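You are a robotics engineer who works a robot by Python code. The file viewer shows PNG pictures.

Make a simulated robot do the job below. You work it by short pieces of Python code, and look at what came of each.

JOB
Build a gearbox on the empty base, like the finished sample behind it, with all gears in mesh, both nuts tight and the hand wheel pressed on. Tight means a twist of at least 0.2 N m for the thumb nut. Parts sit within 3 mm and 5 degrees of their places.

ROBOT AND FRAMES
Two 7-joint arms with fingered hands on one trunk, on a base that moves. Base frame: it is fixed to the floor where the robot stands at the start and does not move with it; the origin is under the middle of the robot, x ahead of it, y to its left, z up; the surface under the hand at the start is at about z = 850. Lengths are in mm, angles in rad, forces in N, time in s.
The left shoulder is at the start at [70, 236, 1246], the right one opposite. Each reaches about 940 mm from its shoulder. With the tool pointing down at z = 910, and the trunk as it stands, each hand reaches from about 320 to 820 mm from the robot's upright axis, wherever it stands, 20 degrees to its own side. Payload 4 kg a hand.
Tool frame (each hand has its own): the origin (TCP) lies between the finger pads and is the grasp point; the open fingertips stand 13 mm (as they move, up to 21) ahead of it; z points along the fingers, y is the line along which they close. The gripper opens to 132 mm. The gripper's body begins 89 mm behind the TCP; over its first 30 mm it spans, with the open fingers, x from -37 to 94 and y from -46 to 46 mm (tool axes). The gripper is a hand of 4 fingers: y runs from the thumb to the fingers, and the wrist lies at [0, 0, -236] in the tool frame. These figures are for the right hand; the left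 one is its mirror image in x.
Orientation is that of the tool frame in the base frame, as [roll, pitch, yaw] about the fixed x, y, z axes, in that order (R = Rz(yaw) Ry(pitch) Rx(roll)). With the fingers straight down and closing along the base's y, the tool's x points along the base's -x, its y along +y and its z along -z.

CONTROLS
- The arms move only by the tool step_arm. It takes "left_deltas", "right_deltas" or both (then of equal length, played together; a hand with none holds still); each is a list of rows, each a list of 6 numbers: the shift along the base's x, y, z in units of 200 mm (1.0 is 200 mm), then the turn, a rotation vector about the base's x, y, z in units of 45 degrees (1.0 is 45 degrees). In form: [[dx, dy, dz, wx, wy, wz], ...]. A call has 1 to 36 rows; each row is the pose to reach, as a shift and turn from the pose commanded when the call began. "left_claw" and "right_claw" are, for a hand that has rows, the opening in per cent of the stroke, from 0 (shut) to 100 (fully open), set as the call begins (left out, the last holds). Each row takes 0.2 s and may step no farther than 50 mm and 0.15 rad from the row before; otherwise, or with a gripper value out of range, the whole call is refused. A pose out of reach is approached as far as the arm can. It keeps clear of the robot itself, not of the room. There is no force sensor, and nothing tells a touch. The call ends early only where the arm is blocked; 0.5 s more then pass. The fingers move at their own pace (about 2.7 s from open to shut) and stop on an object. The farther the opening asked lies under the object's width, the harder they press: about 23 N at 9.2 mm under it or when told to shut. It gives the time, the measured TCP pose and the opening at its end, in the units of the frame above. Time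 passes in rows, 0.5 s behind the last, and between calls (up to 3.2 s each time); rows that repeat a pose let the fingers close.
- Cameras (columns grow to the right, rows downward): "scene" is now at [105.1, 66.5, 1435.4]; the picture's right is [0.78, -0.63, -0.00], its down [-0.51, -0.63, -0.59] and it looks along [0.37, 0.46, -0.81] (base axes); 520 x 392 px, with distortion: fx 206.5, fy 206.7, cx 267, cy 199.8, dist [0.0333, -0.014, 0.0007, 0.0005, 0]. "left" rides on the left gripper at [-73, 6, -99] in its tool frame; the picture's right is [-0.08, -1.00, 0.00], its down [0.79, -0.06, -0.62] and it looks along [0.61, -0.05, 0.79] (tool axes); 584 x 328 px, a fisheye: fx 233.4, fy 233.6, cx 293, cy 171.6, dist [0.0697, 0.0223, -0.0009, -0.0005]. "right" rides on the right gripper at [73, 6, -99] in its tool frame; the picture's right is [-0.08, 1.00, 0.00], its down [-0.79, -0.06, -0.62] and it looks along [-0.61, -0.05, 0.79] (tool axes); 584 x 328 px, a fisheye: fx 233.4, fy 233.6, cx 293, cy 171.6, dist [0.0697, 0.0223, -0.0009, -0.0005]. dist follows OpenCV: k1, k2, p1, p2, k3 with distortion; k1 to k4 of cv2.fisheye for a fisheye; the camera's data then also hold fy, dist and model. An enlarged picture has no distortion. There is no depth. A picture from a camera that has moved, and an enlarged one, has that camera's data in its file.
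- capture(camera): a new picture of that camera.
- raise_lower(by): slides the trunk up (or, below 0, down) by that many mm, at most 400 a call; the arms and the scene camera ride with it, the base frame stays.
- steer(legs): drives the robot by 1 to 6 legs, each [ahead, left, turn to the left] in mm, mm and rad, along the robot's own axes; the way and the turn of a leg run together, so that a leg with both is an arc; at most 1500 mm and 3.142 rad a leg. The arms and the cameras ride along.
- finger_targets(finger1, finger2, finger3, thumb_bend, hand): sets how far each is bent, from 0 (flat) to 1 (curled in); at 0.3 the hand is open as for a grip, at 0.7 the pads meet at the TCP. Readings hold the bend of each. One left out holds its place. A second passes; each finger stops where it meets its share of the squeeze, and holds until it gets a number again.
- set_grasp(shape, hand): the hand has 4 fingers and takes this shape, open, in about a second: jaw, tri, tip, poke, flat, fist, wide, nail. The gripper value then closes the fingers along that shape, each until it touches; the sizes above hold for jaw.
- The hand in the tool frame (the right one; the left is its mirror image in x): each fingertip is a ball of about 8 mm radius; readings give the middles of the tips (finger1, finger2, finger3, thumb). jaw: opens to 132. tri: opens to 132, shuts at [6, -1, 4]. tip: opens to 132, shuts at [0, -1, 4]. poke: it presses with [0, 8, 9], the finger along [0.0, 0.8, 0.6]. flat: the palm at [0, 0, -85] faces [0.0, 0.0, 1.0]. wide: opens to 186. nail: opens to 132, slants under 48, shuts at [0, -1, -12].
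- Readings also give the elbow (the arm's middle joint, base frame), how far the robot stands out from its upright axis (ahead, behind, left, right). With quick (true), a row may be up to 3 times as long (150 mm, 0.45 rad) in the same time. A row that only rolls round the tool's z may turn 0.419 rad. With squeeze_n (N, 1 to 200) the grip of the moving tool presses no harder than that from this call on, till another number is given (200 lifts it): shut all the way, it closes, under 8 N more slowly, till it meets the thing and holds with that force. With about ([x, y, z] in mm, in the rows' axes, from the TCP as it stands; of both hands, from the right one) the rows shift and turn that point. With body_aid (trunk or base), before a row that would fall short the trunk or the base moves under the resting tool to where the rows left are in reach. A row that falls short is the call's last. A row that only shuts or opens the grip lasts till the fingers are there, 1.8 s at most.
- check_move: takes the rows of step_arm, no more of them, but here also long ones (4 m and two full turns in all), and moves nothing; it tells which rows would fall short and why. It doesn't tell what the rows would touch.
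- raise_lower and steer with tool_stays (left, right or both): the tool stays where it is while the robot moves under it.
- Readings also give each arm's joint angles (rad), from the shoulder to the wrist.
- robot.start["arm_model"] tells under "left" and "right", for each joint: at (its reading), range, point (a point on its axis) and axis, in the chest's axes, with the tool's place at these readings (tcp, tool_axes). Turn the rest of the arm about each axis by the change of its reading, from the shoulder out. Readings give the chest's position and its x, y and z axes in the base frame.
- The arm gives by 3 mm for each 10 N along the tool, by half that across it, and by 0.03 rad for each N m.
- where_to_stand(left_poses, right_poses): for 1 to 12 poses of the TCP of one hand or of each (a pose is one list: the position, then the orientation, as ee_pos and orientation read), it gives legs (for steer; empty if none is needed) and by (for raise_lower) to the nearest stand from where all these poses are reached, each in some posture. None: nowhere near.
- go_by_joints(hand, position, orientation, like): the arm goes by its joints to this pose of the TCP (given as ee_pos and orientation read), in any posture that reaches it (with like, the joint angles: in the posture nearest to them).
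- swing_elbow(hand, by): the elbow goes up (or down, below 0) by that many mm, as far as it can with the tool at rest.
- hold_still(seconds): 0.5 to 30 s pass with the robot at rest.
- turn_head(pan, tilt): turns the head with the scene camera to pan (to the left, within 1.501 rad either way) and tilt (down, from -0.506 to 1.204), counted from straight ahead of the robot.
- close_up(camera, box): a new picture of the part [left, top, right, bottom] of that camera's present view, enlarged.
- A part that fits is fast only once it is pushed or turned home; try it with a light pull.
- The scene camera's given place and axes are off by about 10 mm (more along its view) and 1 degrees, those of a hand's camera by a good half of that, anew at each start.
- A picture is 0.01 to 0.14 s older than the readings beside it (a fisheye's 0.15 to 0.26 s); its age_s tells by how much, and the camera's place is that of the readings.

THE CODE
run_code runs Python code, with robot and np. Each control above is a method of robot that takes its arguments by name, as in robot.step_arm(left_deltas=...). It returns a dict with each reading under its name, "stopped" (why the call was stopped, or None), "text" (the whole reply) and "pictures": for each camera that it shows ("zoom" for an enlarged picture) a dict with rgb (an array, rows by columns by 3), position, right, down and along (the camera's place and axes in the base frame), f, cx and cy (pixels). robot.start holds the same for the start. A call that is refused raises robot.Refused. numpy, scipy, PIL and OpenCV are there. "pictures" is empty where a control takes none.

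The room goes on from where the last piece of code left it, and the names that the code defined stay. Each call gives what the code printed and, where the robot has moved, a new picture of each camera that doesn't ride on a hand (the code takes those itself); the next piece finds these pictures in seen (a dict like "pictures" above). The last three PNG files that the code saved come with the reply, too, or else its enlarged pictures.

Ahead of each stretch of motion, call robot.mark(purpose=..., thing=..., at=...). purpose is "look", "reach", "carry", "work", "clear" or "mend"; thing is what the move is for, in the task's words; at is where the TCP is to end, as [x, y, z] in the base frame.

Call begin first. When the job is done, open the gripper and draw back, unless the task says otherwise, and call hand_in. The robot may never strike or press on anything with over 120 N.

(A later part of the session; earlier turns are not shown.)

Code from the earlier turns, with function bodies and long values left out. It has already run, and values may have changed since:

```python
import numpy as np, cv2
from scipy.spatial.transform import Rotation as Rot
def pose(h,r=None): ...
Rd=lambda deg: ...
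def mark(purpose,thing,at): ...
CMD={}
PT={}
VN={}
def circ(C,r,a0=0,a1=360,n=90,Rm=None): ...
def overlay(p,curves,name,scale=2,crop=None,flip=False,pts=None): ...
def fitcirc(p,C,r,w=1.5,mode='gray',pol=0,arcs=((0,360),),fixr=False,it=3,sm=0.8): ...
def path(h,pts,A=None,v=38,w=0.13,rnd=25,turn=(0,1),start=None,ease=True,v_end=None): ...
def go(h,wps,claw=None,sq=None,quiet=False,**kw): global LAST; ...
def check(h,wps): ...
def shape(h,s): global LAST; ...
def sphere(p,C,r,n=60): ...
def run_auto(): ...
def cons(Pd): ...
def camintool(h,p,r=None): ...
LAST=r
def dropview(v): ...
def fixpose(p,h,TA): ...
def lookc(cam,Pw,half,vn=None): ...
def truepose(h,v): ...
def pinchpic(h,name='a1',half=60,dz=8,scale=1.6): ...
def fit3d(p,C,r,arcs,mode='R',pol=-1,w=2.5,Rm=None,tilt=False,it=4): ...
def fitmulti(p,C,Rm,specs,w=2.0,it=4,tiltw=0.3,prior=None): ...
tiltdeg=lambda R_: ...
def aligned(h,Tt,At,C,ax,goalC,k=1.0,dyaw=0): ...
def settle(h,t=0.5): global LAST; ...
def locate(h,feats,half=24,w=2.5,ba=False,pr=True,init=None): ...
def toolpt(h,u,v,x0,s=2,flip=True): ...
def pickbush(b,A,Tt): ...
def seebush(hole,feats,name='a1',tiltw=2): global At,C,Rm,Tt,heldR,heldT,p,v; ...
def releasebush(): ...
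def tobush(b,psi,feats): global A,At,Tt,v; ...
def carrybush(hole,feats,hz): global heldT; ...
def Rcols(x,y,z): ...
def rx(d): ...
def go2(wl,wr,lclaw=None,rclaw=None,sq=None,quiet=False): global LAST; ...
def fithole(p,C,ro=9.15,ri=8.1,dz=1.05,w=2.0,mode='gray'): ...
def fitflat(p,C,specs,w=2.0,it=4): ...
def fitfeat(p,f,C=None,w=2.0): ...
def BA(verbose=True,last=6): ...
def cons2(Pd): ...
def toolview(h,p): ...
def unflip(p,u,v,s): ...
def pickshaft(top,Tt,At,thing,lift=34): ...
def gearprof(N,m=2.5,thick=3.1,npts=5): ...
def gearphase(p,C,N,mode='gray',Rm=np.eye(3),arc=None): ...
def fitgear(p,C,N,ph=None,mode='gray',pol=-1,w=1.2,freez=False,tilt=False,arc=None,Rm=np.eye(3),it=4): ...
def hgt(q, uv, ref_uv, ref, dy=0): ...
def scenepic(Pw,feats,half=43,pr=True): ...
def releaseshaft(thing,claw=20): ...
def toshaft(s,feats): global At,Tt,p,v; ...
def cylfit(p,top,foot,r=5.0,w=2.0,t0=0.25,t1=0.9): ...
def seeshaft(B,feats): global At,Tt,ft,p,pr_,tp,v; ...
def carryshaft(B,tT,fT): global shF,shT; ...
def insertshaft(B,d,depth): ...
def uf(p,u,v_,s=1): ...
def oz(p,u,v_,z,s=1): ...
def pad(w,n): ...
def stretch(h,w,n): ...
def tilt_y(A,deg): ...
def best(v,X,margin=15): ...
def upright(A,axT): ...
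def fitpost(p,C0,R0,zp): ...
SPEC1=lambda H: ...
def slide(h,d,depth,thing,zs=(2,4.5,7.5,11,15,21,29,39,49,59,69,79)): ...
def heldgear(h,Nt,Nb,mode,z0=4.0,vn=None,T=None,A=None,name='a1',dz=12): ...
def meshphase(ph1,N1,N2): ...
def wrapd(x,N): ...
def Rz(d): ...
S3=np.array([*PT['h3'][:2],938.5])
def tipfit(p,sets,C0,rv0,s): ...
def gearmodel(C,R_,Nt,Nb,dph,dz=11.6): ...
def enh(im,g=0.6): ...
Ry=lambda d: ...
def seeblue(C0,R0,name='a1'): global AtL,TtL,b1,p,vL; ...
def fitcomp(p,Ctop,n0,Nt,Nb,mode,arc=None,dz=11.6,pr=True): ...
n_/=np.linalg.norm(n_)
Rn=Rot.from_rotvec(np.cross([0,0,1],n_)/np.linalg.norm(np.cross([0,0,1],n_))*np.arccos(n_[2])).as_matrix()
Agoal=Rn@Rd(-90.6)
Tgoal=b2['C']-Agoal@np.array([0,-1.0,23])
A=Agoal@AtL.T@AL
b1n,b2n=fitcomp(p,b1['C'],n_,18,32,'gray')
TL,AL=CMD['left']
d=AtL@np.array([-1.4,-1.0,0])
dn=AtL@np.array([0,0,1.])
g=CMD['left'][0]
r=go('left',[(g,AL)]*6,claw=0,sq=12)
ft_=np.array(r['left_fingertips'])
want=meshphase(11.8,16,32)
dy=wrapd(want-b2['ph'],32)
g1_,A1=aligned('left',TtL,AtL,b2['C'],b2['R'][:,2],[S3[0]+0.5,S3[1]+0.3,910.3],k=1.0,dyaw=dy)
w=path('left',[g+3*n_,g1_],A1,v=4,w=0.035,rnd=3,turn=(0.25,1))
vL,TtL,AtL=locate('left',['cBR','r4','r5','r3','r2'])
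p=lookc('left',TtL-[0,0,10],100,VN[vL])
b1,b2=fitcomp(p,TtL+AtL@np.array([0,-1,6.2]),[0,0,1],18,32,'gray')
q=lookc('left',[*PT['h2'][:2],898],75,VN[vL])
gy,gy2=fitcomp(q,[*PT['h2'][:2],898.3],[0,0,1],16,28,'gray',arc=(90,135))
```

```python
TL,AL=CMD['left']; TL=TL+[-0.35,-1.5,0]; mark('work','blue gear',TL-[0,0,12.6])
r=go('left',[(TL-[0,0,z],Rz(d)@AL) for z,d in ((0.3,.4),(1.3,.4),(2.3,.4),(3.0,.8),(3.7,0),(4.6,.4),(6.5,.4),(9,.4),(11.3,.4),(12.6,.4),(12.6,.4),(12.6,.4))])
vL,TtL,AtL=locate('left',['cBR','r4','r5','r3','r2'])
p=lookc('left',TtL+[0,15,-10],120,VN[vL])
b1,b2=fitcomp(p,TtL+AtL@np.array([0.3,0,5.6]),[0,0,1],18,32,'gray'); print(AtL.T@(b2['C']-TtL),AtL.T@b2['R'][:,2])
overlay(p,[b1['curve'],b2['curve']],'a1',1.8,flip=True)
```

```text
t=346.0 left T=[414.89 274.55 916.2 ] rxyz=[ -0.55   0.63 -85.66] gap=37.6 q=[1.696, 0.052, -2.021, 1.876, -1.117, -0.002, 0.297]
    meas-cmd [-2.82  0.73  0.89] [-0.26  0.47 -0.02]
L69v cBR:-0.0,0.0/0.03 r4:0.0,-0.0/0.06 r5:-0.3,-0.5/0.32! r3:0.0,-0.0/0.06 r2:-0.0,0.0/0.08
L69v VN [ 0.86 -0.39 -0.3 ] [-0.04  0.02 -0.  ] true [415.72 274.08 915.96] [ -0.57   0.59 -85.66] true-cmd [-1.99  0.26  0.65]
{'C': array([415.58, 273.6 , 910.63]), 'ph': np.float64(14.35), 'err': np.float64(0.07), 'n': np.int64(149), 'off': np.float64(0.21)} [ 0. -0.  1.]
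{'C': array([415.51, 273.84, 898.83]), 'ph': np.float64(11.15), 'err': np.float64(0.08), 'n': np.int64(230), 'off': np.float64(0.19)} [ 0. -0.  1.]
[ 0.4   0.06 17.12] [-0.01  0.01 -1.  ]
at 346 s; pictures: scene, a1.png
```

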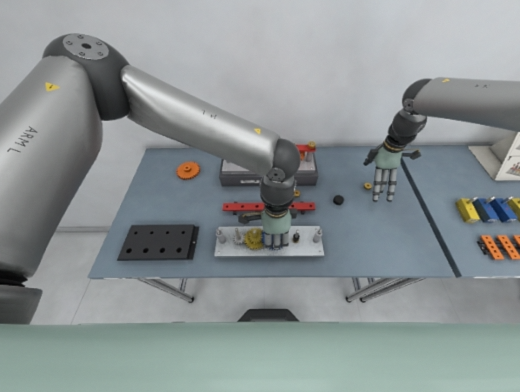

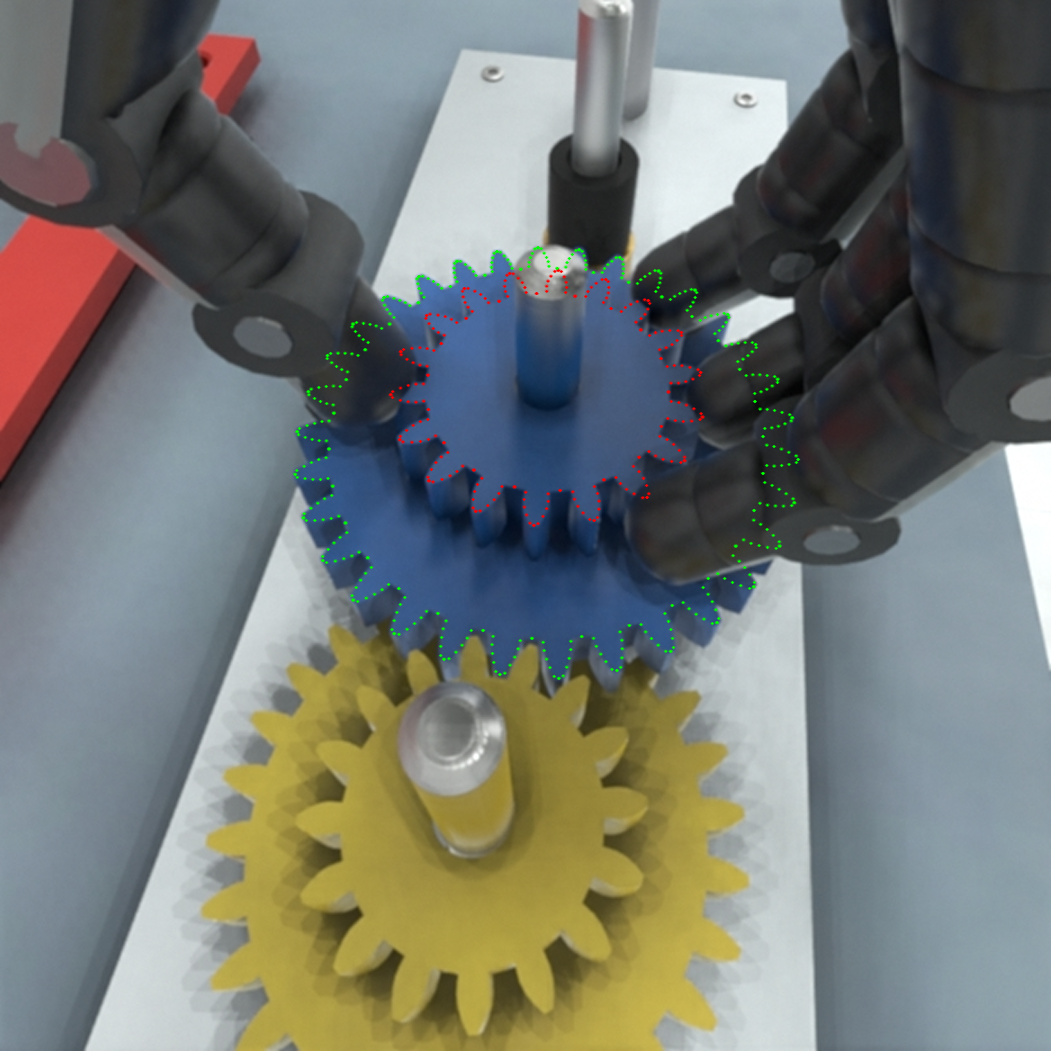

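```python
S4=np.array([*PT['h4'][:2],938.5])
q=lookc('left',S4-[0,0,10],25,VN[vL]); overlay(q,[circ(S4,2.5),circ(S4-[0,0,2.5],5)],'a0',1.0,flip=True)
TL,AL=CMD['left']; mark('clear','blue gear',TL+[0,0,60])
go('left',[(TL-[0,0,.4],AL),(TL,AL),(TL+[0,0,1.5],AL),(TL+[0,0,5],AL)],claw=48,quiet=True)
gL=np.array([731.5,623.7,905]); mark('reach','orange gear',gL)
w=path('left',[[TL[0],TL[1],975],[505,380,985],[600,590,960],[715,622,930],gL],Rd(-90),v=44,rnd=40); print(len(w),check('left',w).split('\n')[0])
go('left',w,quiet=True); shape('left','nail')
Tl,Al=pose('left'); p=lookc('left',PT['orange'],95)
Cb,rb,e_,E=fitcirc(p,[*PT['orange'][:2],871.5],5.15,w=4,pol=1,fixr=True,it=5)
o2=fitgear(p,Cb-[0,0,11.6],36,mode='red',pol=-1,freez=True,tilt=True,it=5); print(Cb,{k:np.round(o2[k],2) for k in ('C','ph','err','n','off')},o2['R'][:,2],o2['C']-Tl)
overlay(p,[o2['curve']]+[circ(o2['C']+[0,0,11.6],13),circ(o2['C']+[0,0,11.6],5.15),circ(o2['C'],13)],'a1',1.8,flip=True)
```

```text
15 every row is in reach
[[-22.2, 97.4, -8.3], [-0.1, 73.0, 4.9], [23.0, 96.4, -8.2], [-0.4, -72.7, 4.8]] [0.07, 0.31, 0.07, 0.31] 130.1
[729.45 622.86 871.5 ] {'C': array([729.51, 622.22, 859.19]), 'ph': np.float64(7.71), 'err': np.float64(0.07), 'n': np.int64(459), 'off': np.float64(0.27)} [ 0. -0.  1.] [  0.73  -2.39 -47.71]
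at 353 s; pictures: scene, a0.png, a1.png
```

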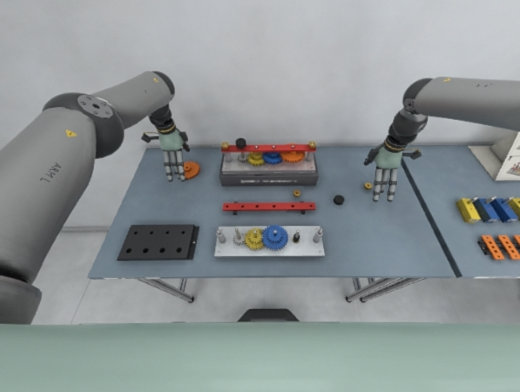

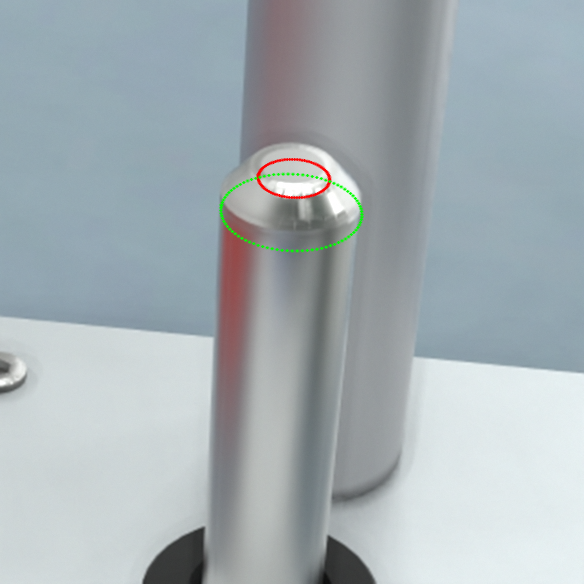

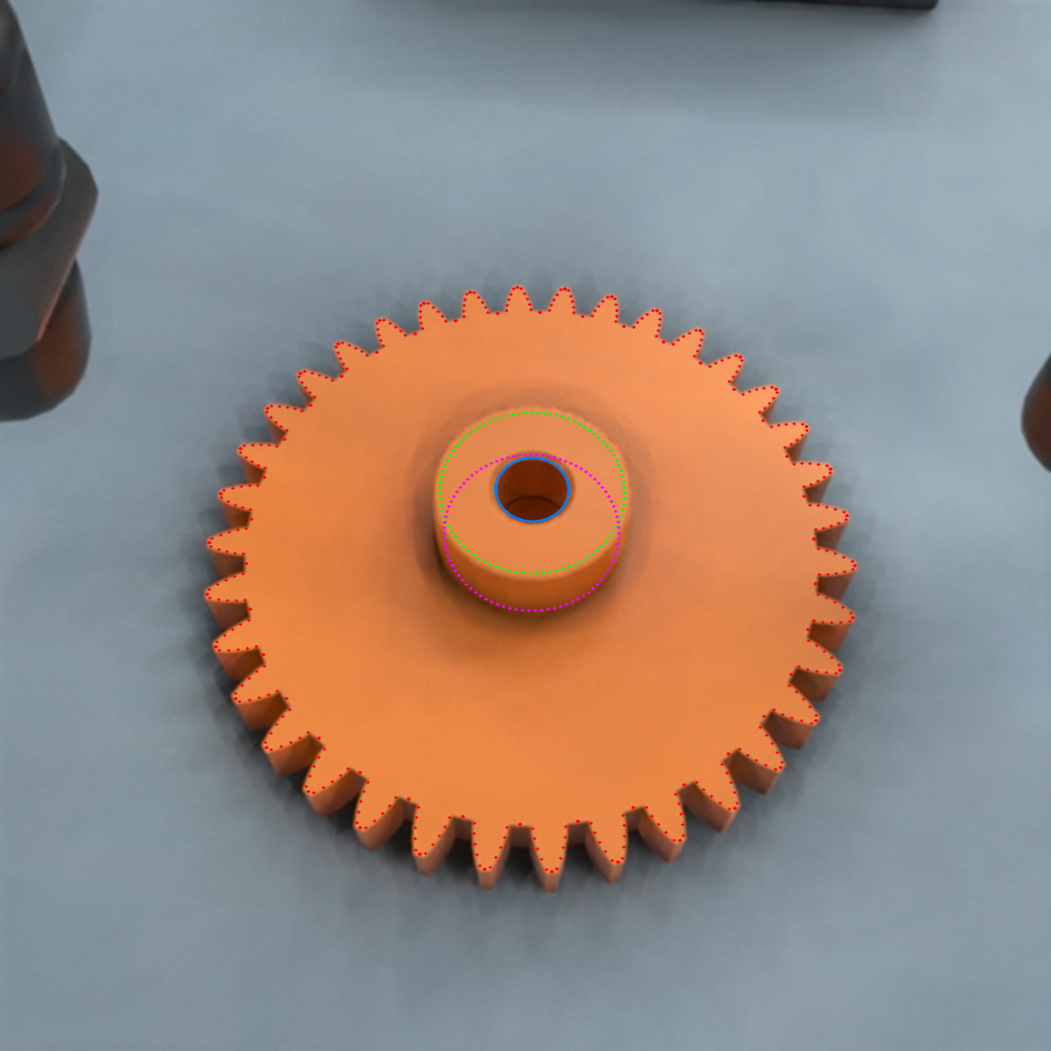

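```python
TL,AL=CMD['left']; d=o2['C']-Tl-AL@np.array([0,-1.0,0]); g=TL+d+[0,0,5]; mark('reach','orange gear',g)
zs=[46.5,45,42.5,39.5,36.5,33.5,30.5,27.5,24,20,15,10,6.5,5,5,5]
w=[(np.r_[TL[:2]+d[:2]*min(1,(i+1)/5),TL[2]+d[2]+z],AL) for i,z in enumerate(zs)]
print(check('left',w+[(g-[0,0,6],AL)]).split('\n')[0])
r=go('left',w,claw=30); print(r['left_fingertips'],r['chest position'])
def seeorange(z0,vn=None,T=None,A=None,name='a1',ph=None):
    T_,A_=(T,A) if T is not None else pose('left')
    p=lookc('left',T_-[0,0,z0],112,vn)
    Cb,rb,e_,E=fitcirc(p,T_+A_@np.array([0,-1,z0-12]),5.15,w=4,pol=1,fixr=True,it=5); bb=None
    for ph in (np.arange(0,10,2.) if ph is None else [ph]):
        g_=fitgear(p,Cb-[0,0,12],36,ph=np.radians(ph),mode='red',pol=-1,freez=True,tilt=True,it=5)
        if bb is None or g_['err']<bb['err']: bb=g_
    o=bb; print(A_.T@(o['C']-T_),{k:np.round(o[k],2) for k in ('C','ph','err','n','off')},np.round(o['R'][:,2],3))
    overlay(p,[o['curve']]+[circ(o['C']+12*o['R'][:,2],14,Rm=o['R']),circ(o['C']+12*o['R'][:,2],5.15,Rm=o['R'])],name,1.8,flip=True); return o
o2=seeorange(5)
```

```text
every row is in reach
t=356.9 left T=[727.54 621.66 863.2 ] rxyz=[ -0.61  -0.4  -90.02] gap=39.4 q=[1.421, 0.154, -2.534, 0.34, -0.922, 0.824, -1.016]
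    meas-cmd [-3.69  0.35  0.91] [-0.4   0.61 -0.02]
[[-22.8, 98.4, -9.6], [0.3, 28.4, -11.4], [23.4, 103.1, -12.3], [0.3, -30.0, -11.6]] [-99.1, 282.1, 1325.8]
[-0.83 -2.    2.67] {'C': array([729.5 , 622.47, 860.51]), 'ph': np.float64(7.71), 'err': np.float64(0.05), 'n': np.int64(286), 'off': np.float64(0.25)} [ 0.01 -0.    1.  ]
at 357 s; pictures: scene, a1.png
```

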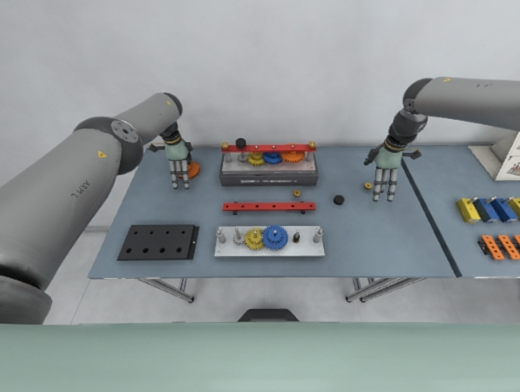

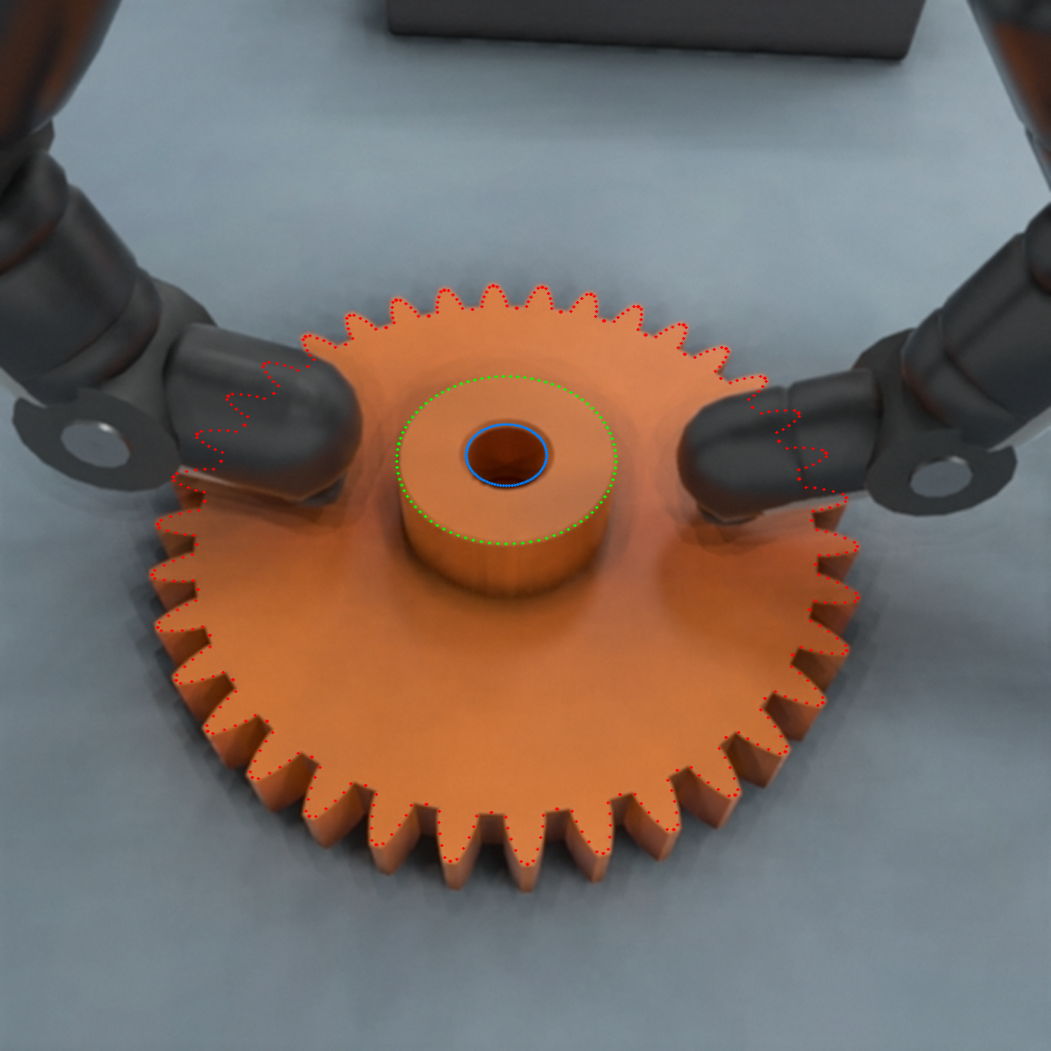

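```python
TL,AL=CMD['left']; d=AL@np.array([-0.9,-1.5,0]); A=Ry(-0.5)@AL
go('left',[(TL+d-[0,0,z],A) for z in (1,2.8,4.0)],quiet=True); g=CMD['left'][0]
r=go('left',[(g,A)]*6,claw=0,sq=9); print(r['left_fingertips'])
o2=seeorange(-1,name='a0',ph=7.7)
mark('carry','orange gear',g+[0,0,28]); r=go('left',[(g+[-z*0.15,0,z],A) for z in (2,6,12,19,25,28,28)]); print(r['left_fingertips'])
o2=seeorange(-1,ph=7.7)
```

```text
t=360.9 left T=[729.82 621.6  858.8 ] rxyz=[  0.09  -0.23 -90.02] gap=21.6 q=[1.419, 0.162, -2.498, 0.349, -0.934, 0.785, -1.033]
    meas-cmd [-2.91 -0.6   0.51] [-0.23  0.41 -0.02]
[[-23.2, 88.6, -1.3], [0.0, 17.3, -11.5], [23.1, 79.9, 2.8], [-0.8, -23.7, -12.6]]
[-0.49 -2.1  -0.04] {'C': array([731.92, 622.09, 858.85]), 'ph': np.float64(5.4), 'err': np.float64(0.05), 'n': np.int64(328), 'off': np.float64(0.25)} [ 0. -0.  1.]
t=363.1 left T=[726.   622.15 886.7 ] rxyz=[  0.21  -0.17 -90.02] gap=21.6 q=[1.484, 0.225, -2.309, 0.445, -1.086, 0.621, -1.155]
    meas-cmd [-2.53 -0.06  0.41] [-0.17  0.29 -0.02]
[[-23.2, 88.6, -1.3], [0.0, 17.3, -11.5], [22.9, 77.9, 3.7], [-0.8, -23.7, -12.6]]
[-0.31 -1.96  1.55] {'C': array([727.96, 622.45, 885.16]), 'ph': np.float64(5.72), 'err': np.float64(0.06), 'n': np.int64(142), 'off': np.float64(0.15)} [0.01 0.03 1.  ]
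at 363 s; pictures: scene, a0.png, a1.png
```

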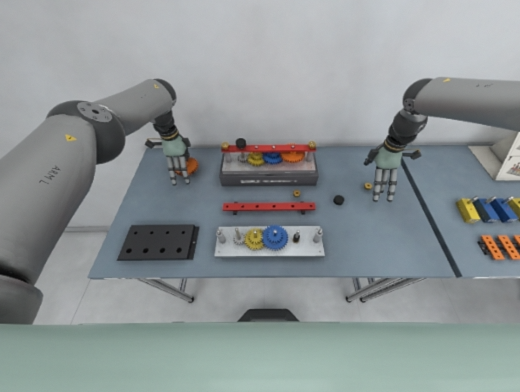

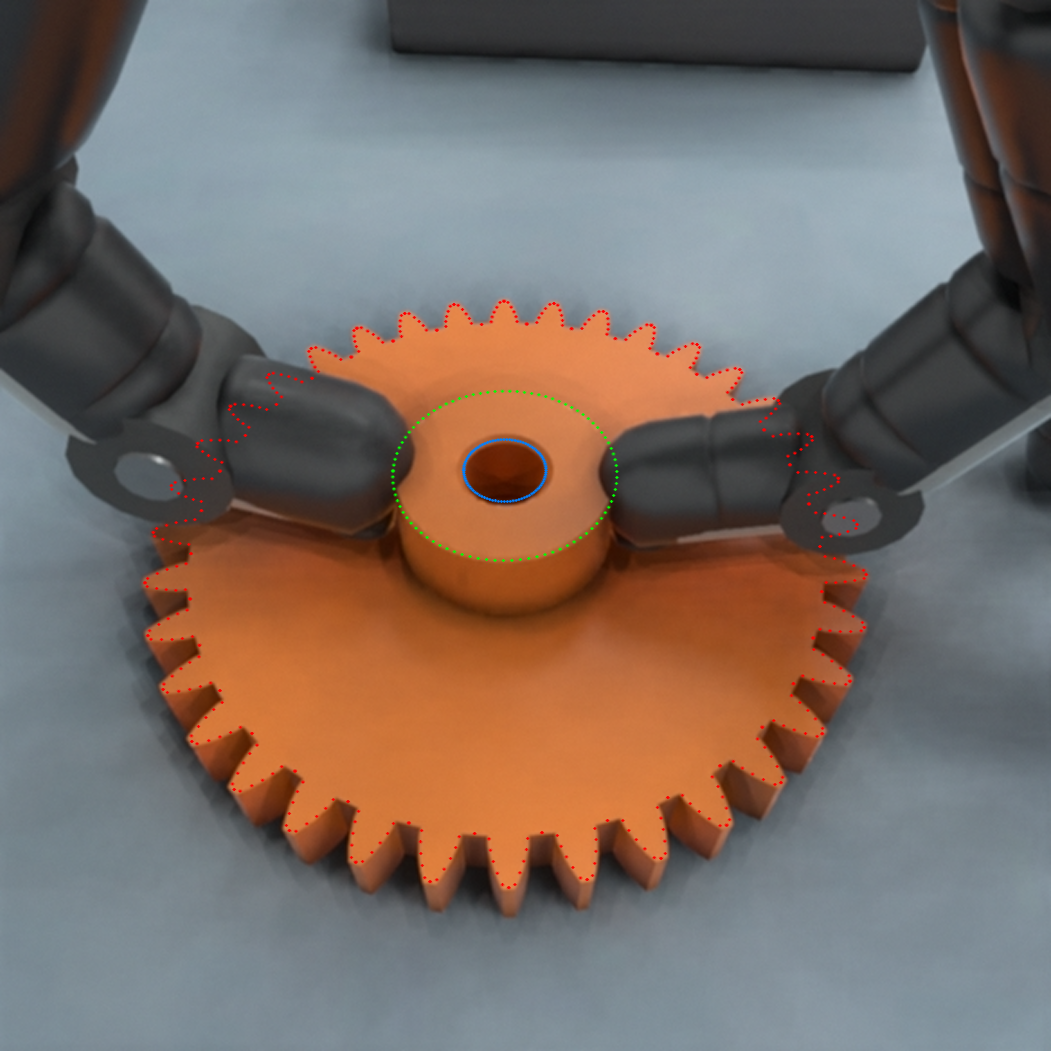

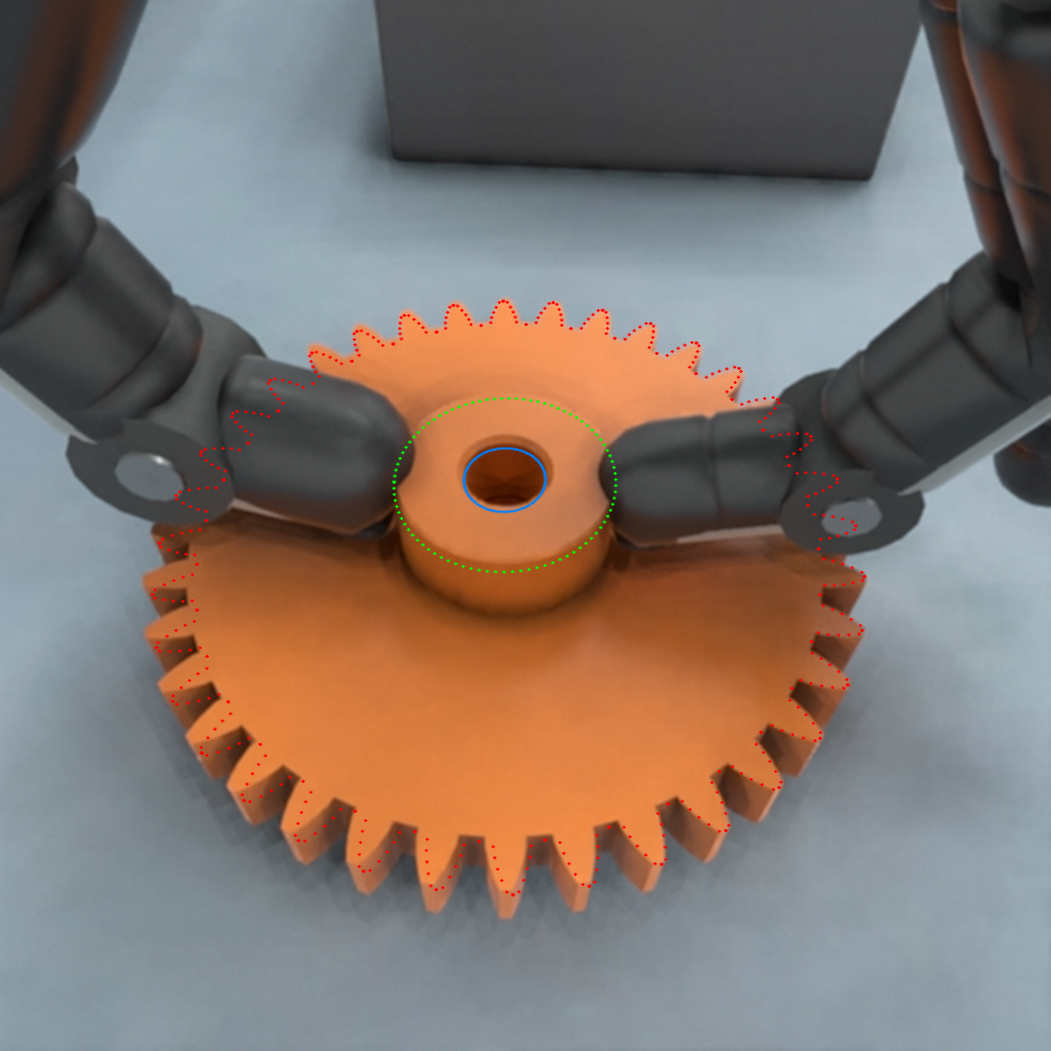

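```python
o2=seeorange(0,ph=5.3,name='a0')
Tl,Al=pose('left'); gC=Al.T@(o2['C']-Tl); assert np.linalg.norm(gC-[-.4,-2.1,0.2])<1.2
want=meshphase(14.35,18,36); dy=wrapd(want-o2['ph'],36); print(want,dy)
TL,AL=CMD['left']; AL=Rz(dy)@AL; S4=np.array([*PT['h4'][:2],939.0])
gL=S4+[0,0,7+10]-AL@gC-[-0.8,0,0.3]; mark('carry','orange gear',gL)
w=path('left',[[600,595,945],[520,400,985],[450,225,982],[gL[0]+2,gL[1]+1,972],gL],AL,v=38,rnd=45,turn=(0.2,0.8)); print(len(w),check('left',w).split('\n')[0])
go('left',w+[w[-1]]*2,quiet=True)
vL,TtL,AtL=locate('left',['cBR','cFR','r4','r5','r6','r3'])
o2=seeorange(0,VN[vL],TtL,AtL,ph=want); print('off',o2['C']-S4)
q=lookc('left',[*PT['h3'][:2],905],70,VN[vL]); b1,b2=fitcomp(q,[415.5,273.8,910.3],[0,0,1],18,32,'gray',arc=(90,140))
overlay(q,[b1['curve'],b2['curve'],circ(S3,2.5)],'a2',1.4,flip=True)
```

```text
[-0.47 -2.15  0.04] {'C': array([728.15, 622.62, 886.66]), 'ph': np.float64(5.08), 'err': np.float64(0.05), 'n': np.int64(344), 'off': np.float64(0.25)} [-0.01  0.    1.  ]
2.825000000000003 -2.2500017178698544
18 every row is in reach
L70v cBR:0.4,1.5/0.30! cFR:1.5,-0.3/0.51! r4:-0.0,0.0/0.07 r5:0.0,-0.1/0.05 r6:-0.0,0.0/0.11 r3:none
L70v VN [-0.8  -0.35  0.76] [-0.03  0.   -0.03] true [412.48 207.83 953.5 ] [  0.15  -0.37 -92.28] true-cmd [-1.64  1.51 -2.23]
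[-0.32 -2.18  0.36] {'C': array([414.67, 208.06, 953.14]), 'ph': np.float64(1.55), 'err': np.float64(0.03), 'n': np.int64(352), 'off': np.float64(0.23)} [-0.01  0.01  1.  ]
off [-0.81  1.36 14.14]
{'C': array([415.55, 274.44, 910.47]), 'ph': np.float64(14.2), 'err': np.float64(0.03), 'n': np.int64(112), 'off': np.float64(0.18)} [ 0.   -0.01  1.  ]
{'C': array([415.52, 274.52, 898.88]), 'ph': np.float64(11.07), 'err': np.float64(0.02), 'n': np.int64(204), 'off': np.float64(0.15)} [ 0. -0.  1.]
at 368 s; pictures: scene, a0.png, a1.png, a2.png
```

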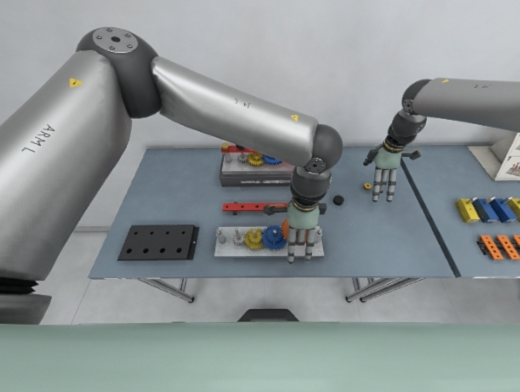

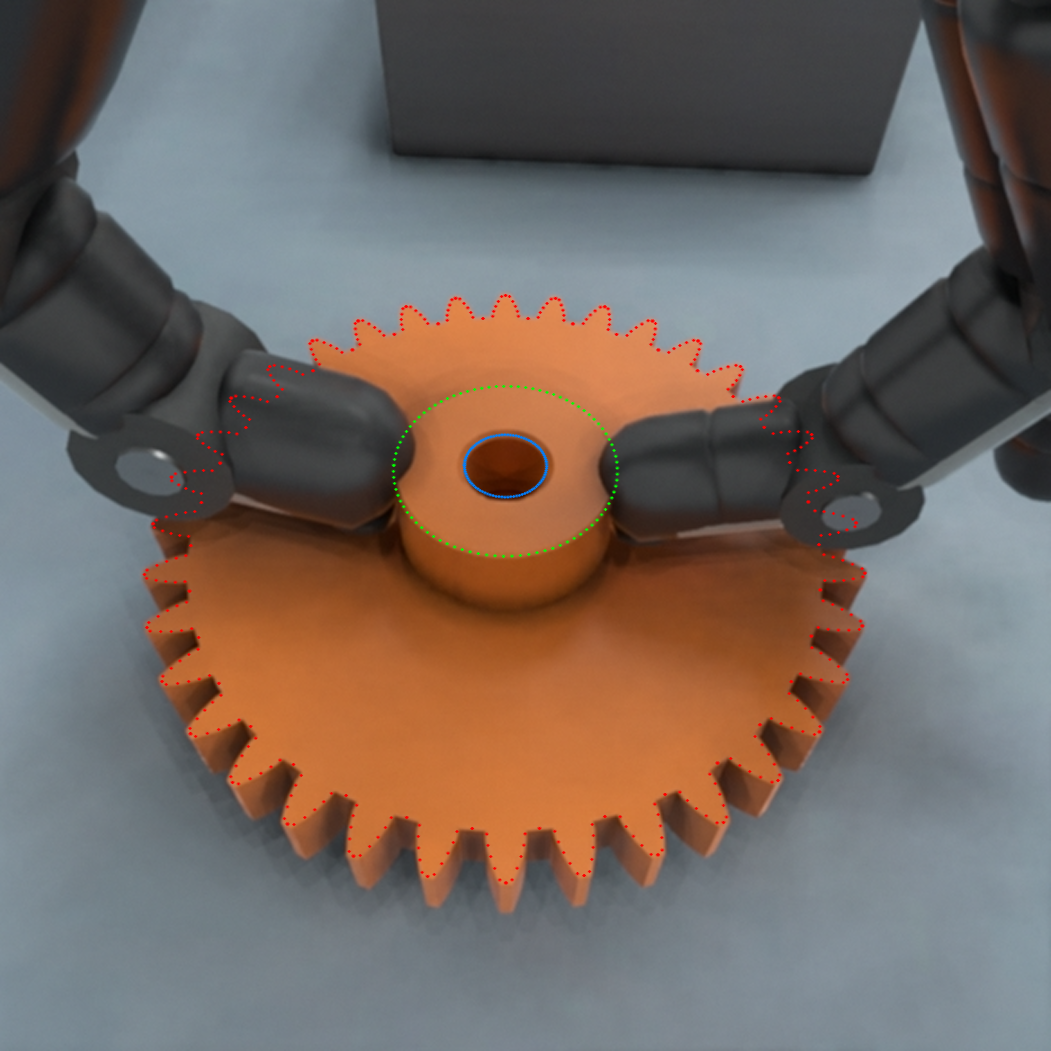

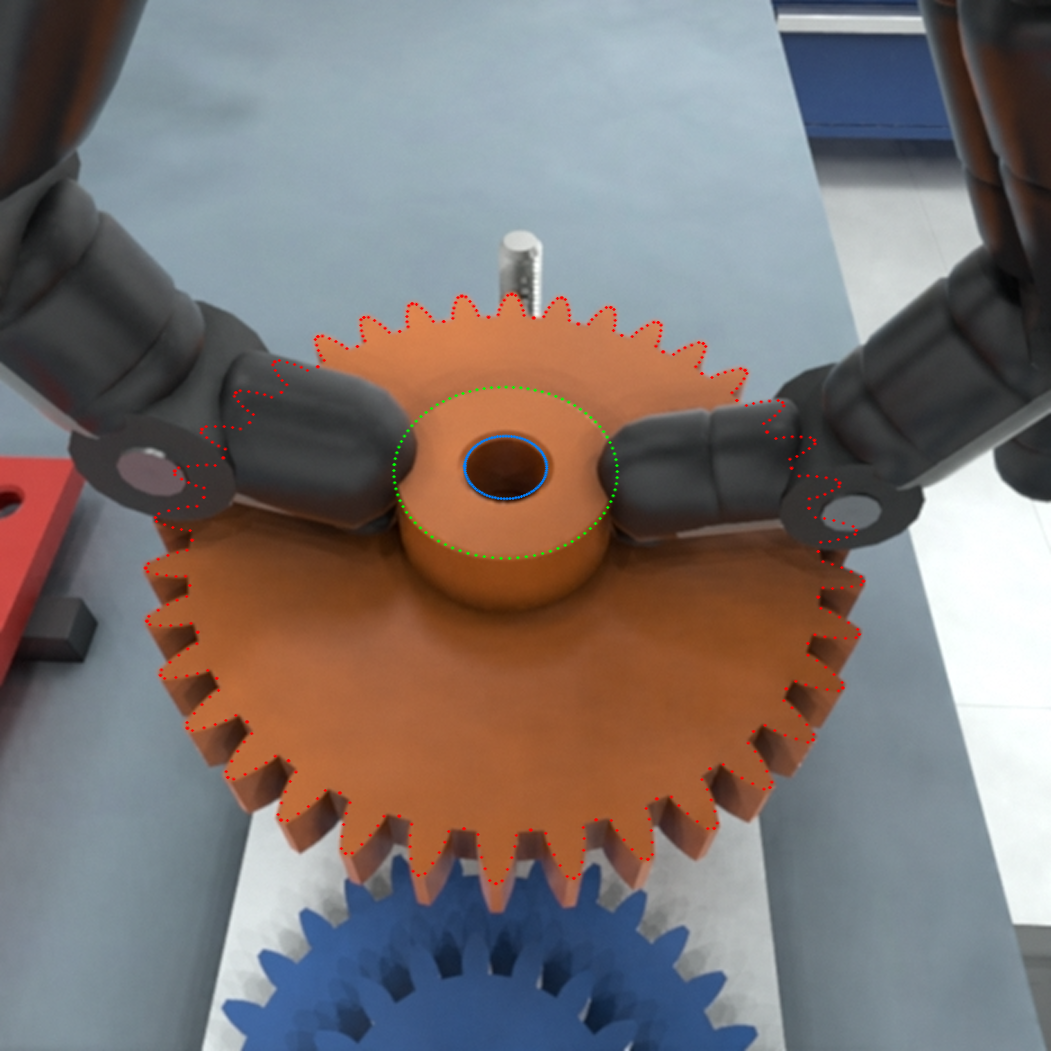

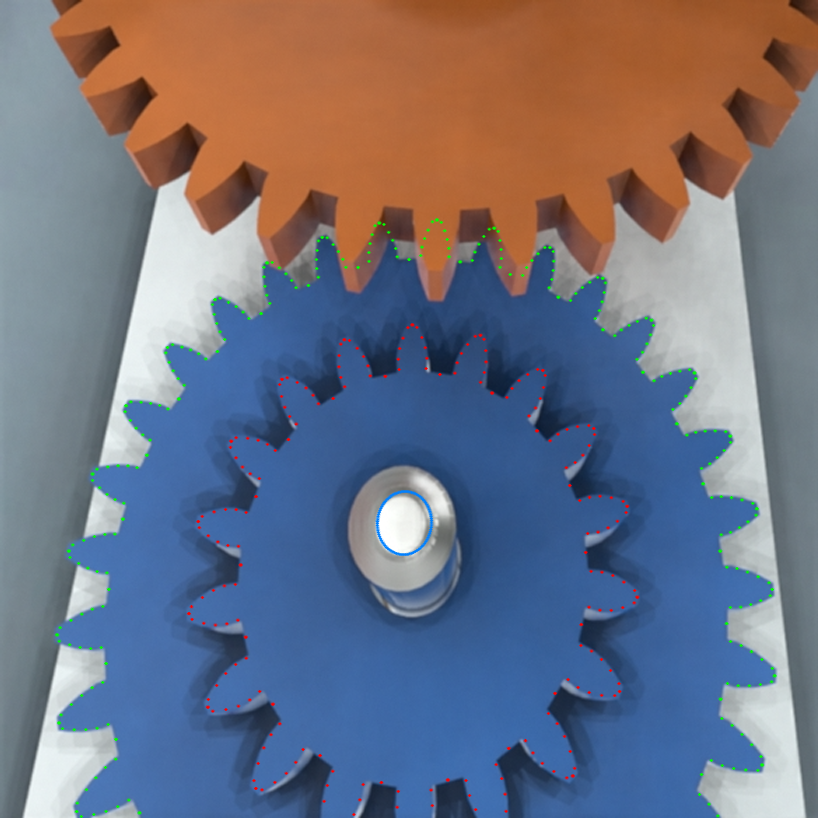

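```python
want=meshphase(b1['ph'],18,36); dy=wrapd(want-o2['ph'],36)+0.5; print(want,dy)
ax=o2['R'][:,2]; bot=o2['C']-10*ax
g0,A0=aligned('left',TtL,AtL,bot,ax,[S4[0],S4[1],bot[2]-0.5],k=0.7,dyaw=dy)
mark('work','orange gear',g0-[0,0,30])
go('left',[(g0-[0,0,z],A0) for z in (0,1.5,3.5,5.5,7.5,9.5,11,11)])
z0=TtL[2]
vL,TtL,AtL=locate('left',['r4','r5','r6'])
o2=seeorange(0,VN[vL],TtL,AtL,ph=want); print('off',o2['C']-S4,'went down',z0-TtL[2])
```

```text
2.9018130031313234 1.8496050323126019
t=370.0 left T=[414.09 205.57 944.1 ] rxyz=[ -0.44   0.17 -90.42] gap=21.5 q=[1.688, -0.101, -1.911, 1.724, -1.208, 0.065, 0.241]
    meas-cmd [-0.81  0.65 -0.14] [-0.38  0.41 -0.01]
L71v r4:-0.0,0.0/0.05 r5:-0.0,-0.0/0.03 r6:0.0,0.0/0.11
L71v VN [0.21 0.2  0.93] [ 0.03 -0.01 -0.08] true [414.21 205.82 944.99] [ -0.43   0.2  -90.49] true-cmd [-0.69  0.9   0.75]
[-0.33 -2.28  0.36] {'C': array([416.49, 206.14, 944.61]), 'ph': np.float64(3.1), 'err': np.float64(0.04), 'n': np.int64(345), 'off': np.float64(0.23)} [-0. -0.  1.]
off [ 1.   -0.56  5.61] went down 8.509557337739807
at 370 s; pictures: scene, a1.png
```

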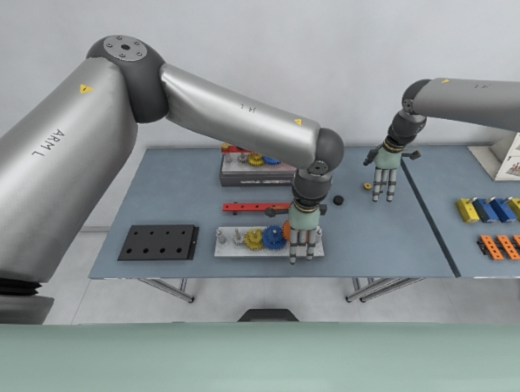

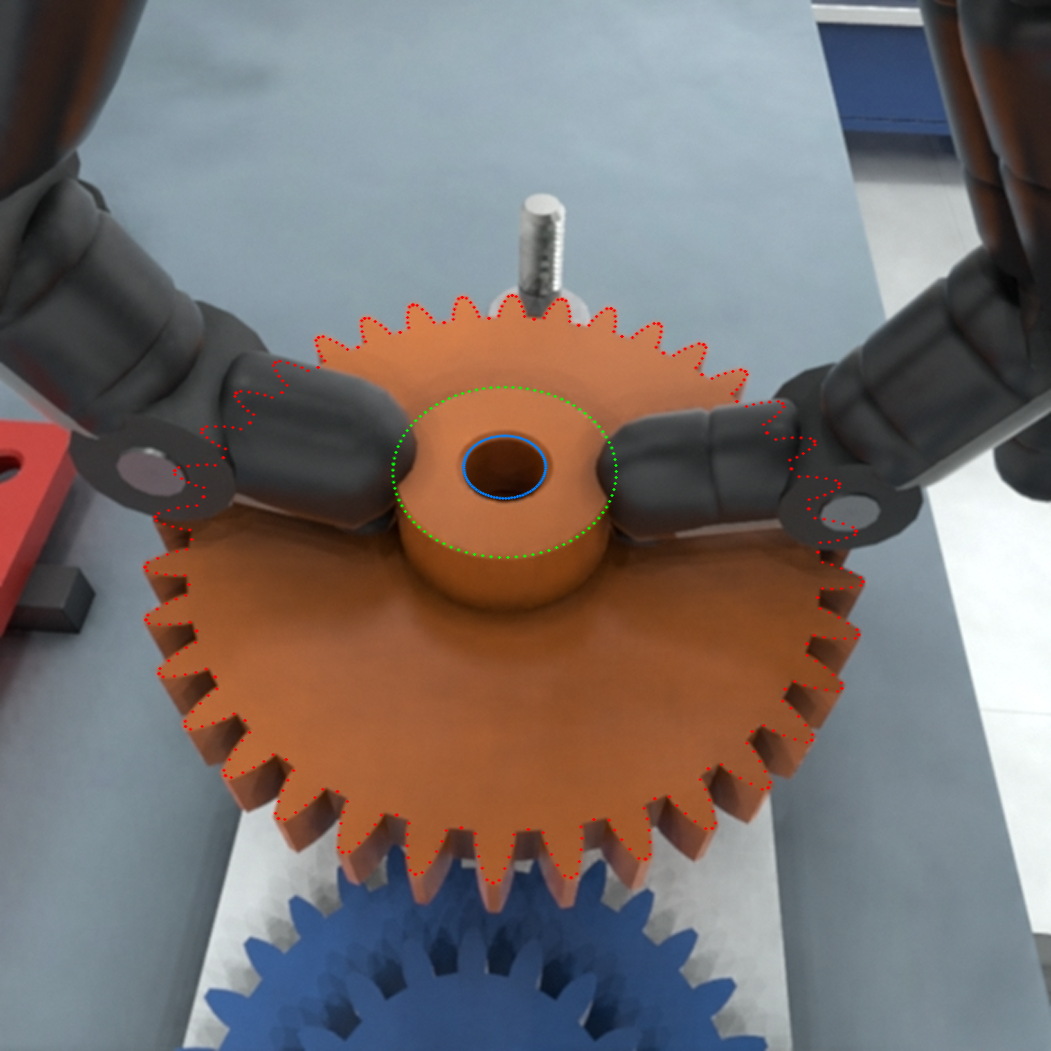

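```python
TL,AL=CMD['left']; g0=TL+[-0.8,0.3,0]
go('left',[(g0-[0,0,z],AL) for z in (1.5,4,7.5,12,16.5,20,21.8,21.8,21.8)],quiet=True)
vL,TtL,AtL=locate('left',['r4','r5','r6','cBR'])
o2=seeorange(0,VN[vL],TtL,AtL,ph=want); print('off',o2['C']-S4)
q=lookc('left',[415.5,262,910],70,VN[vL]); b1,b2=fitcomp(q,[415.5,274.3,910.3],[0,0,1],18,32,'gray',arc=(90,130))
overlay(q,[b1['curve'],o2['curve']-[0,0,10]],'a2',1.6,flip=True); print(meshphase(b1['ph'],18,36))
```

```text
L72v r4:0.0,0.0/0.06 r5:-0.0,-0.0/0.06 r6:0.0,0.0/0.10 cBR:-1.1,-0.1/0.18
L72v VN [-0.33 -0.38  0.53] [-0.02 -0.   -0.06] true [413.28 205.24 922.85] [ -0.26   0.27 -90.42] true-cmd [-0.82  0.01  0.41]
[-0.35 -2.29  0.33] {'C': array([415.58, 205.57, 922.51]), 'ph': np.float64(3.11), 'err': np.float64(0.03), 'n': np.int64(355), 'off': np.float64(0.23)} [-0. -0.  1.]
off [  0.09  -1.13 -16.49]
{'C': array([415.54, 274.37, 910.14]), 'ph': np.float64(14.22), 'err': np.float64(0.05), 'n': np.int64(128), 'off': np.float64(0.21)} [0. 0. 1.]
{'C': array([415.52, 274.41, 898.56]), 'ph': np.float64(11.08), 'err': np.float64(0.03), 'n': np.int64(129), 'off': np.float64(0.14)} [-0.  0.  1.]
2.8892142257897433
at 372 s; pictures: scene, a1.png, a2.png
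```

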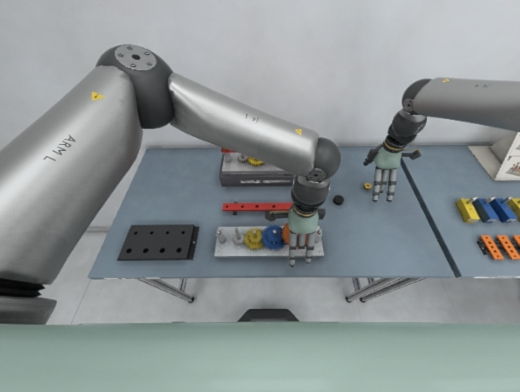

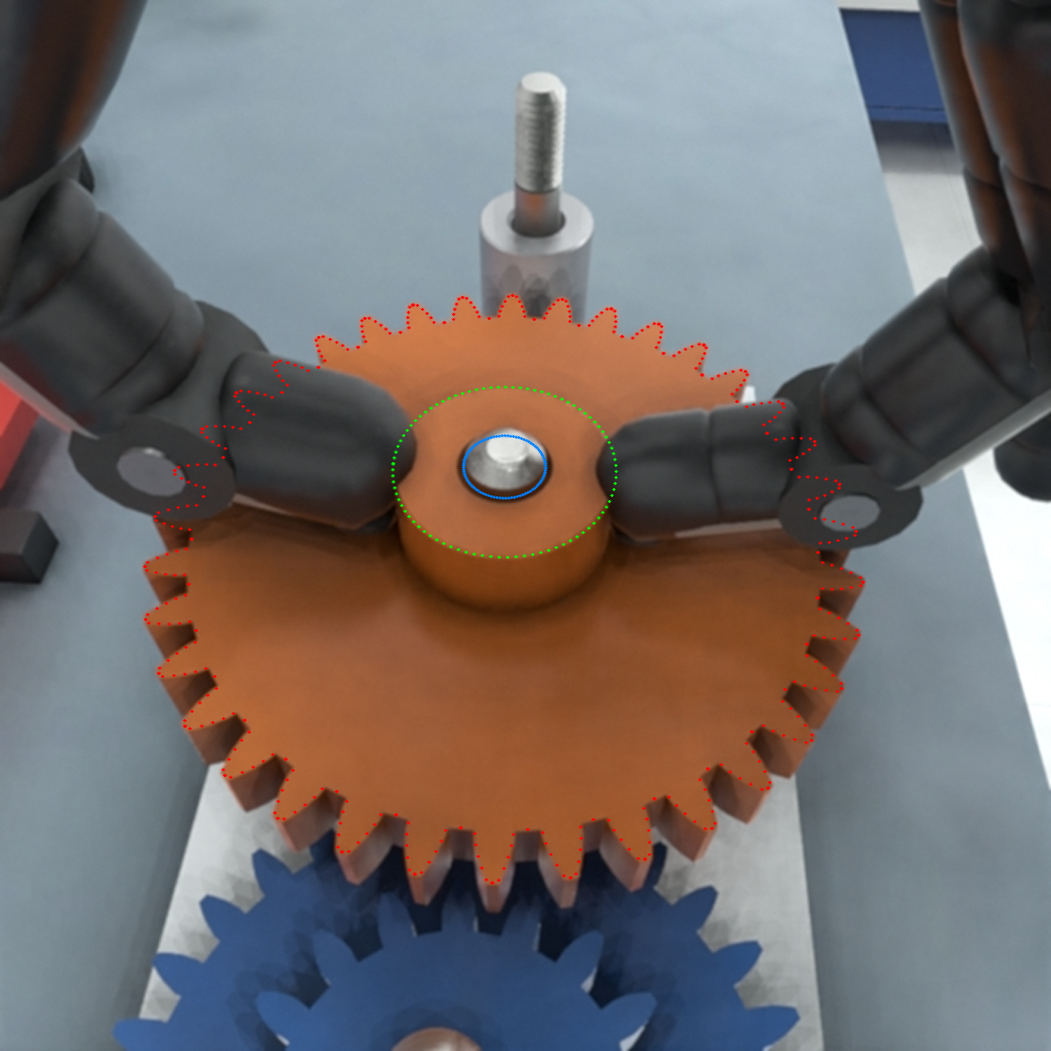

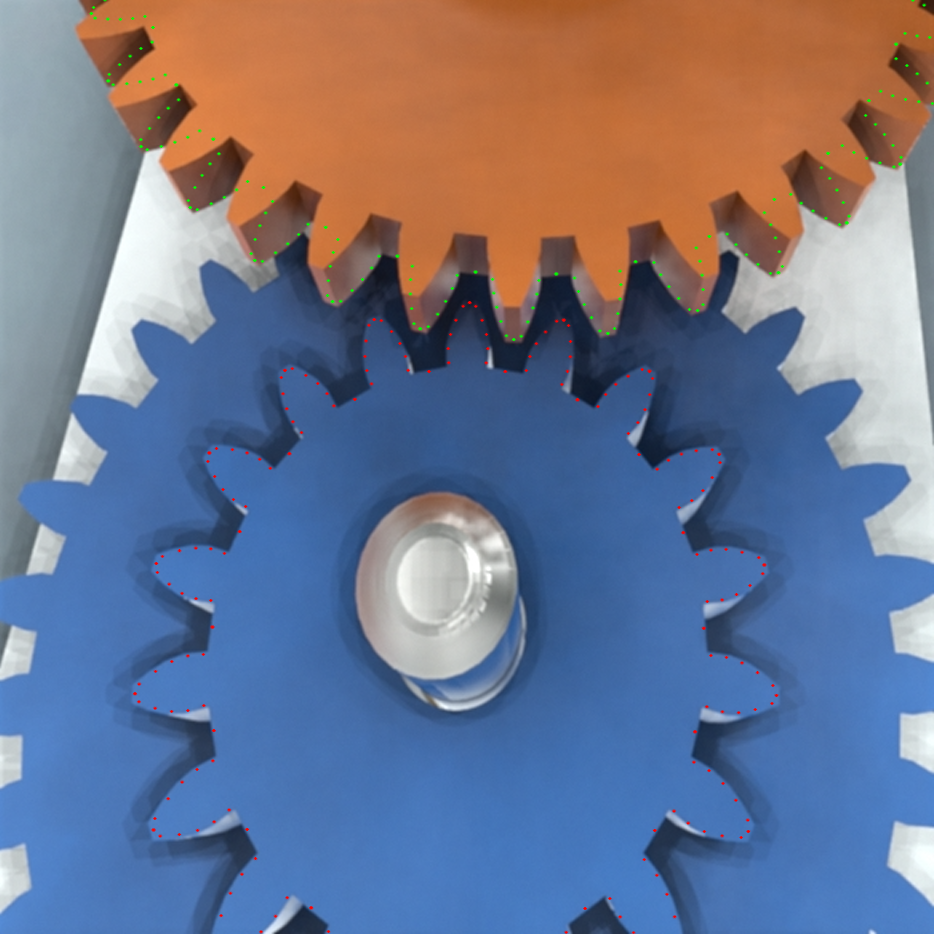

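```python
TL,AL=CMD['left']; A=Rz(-0.15)@AL; mark('work','orange gear',TL-[0,0,12])
go('left',[(TL+[0,db,-z],A) for z,db in ((1,0),(2.5,.1),(4,.2),(6,.4),(8.5,.7),(11,.9),(12.2,.9),(12.2,.9),(12.2,.9))],quiet=True)
vL,TtL,AtL=locate('left',['r4','r5','r6','cBR'])
o2=seeorange(0,VN[vL],TtL,AtL,ph=want); print('off',o2['C']-S4)
```

```text
L73v r4:-0.1,-0.1/0.05 r5:0.0,-0.0/0.06 r6:0.1,0.1/0.11 cBR:-0.2,0.0/0.03
L73v VN [ 1.44 -1.04  0.39] [-0.    0.11 -0.04] true [412.95 206.15 910.88] [ -0.37   0.28 -90.4 ] true-cmd [-1.15  0.02  0.64]
[-0.32 -2.4  -0.22] {'C': array([415.35, 206.45, 911.1 ]), 'ph': np.float64(2.84), 'err': np.float64(0.05), 'n': np.int64(342), 'off': np.float64(0.2)} [-0.01 -0.    1.  ]
off [ -0.14  -0.25 -27.9 ]
at 374 s; pictures: scene, a1.png
```

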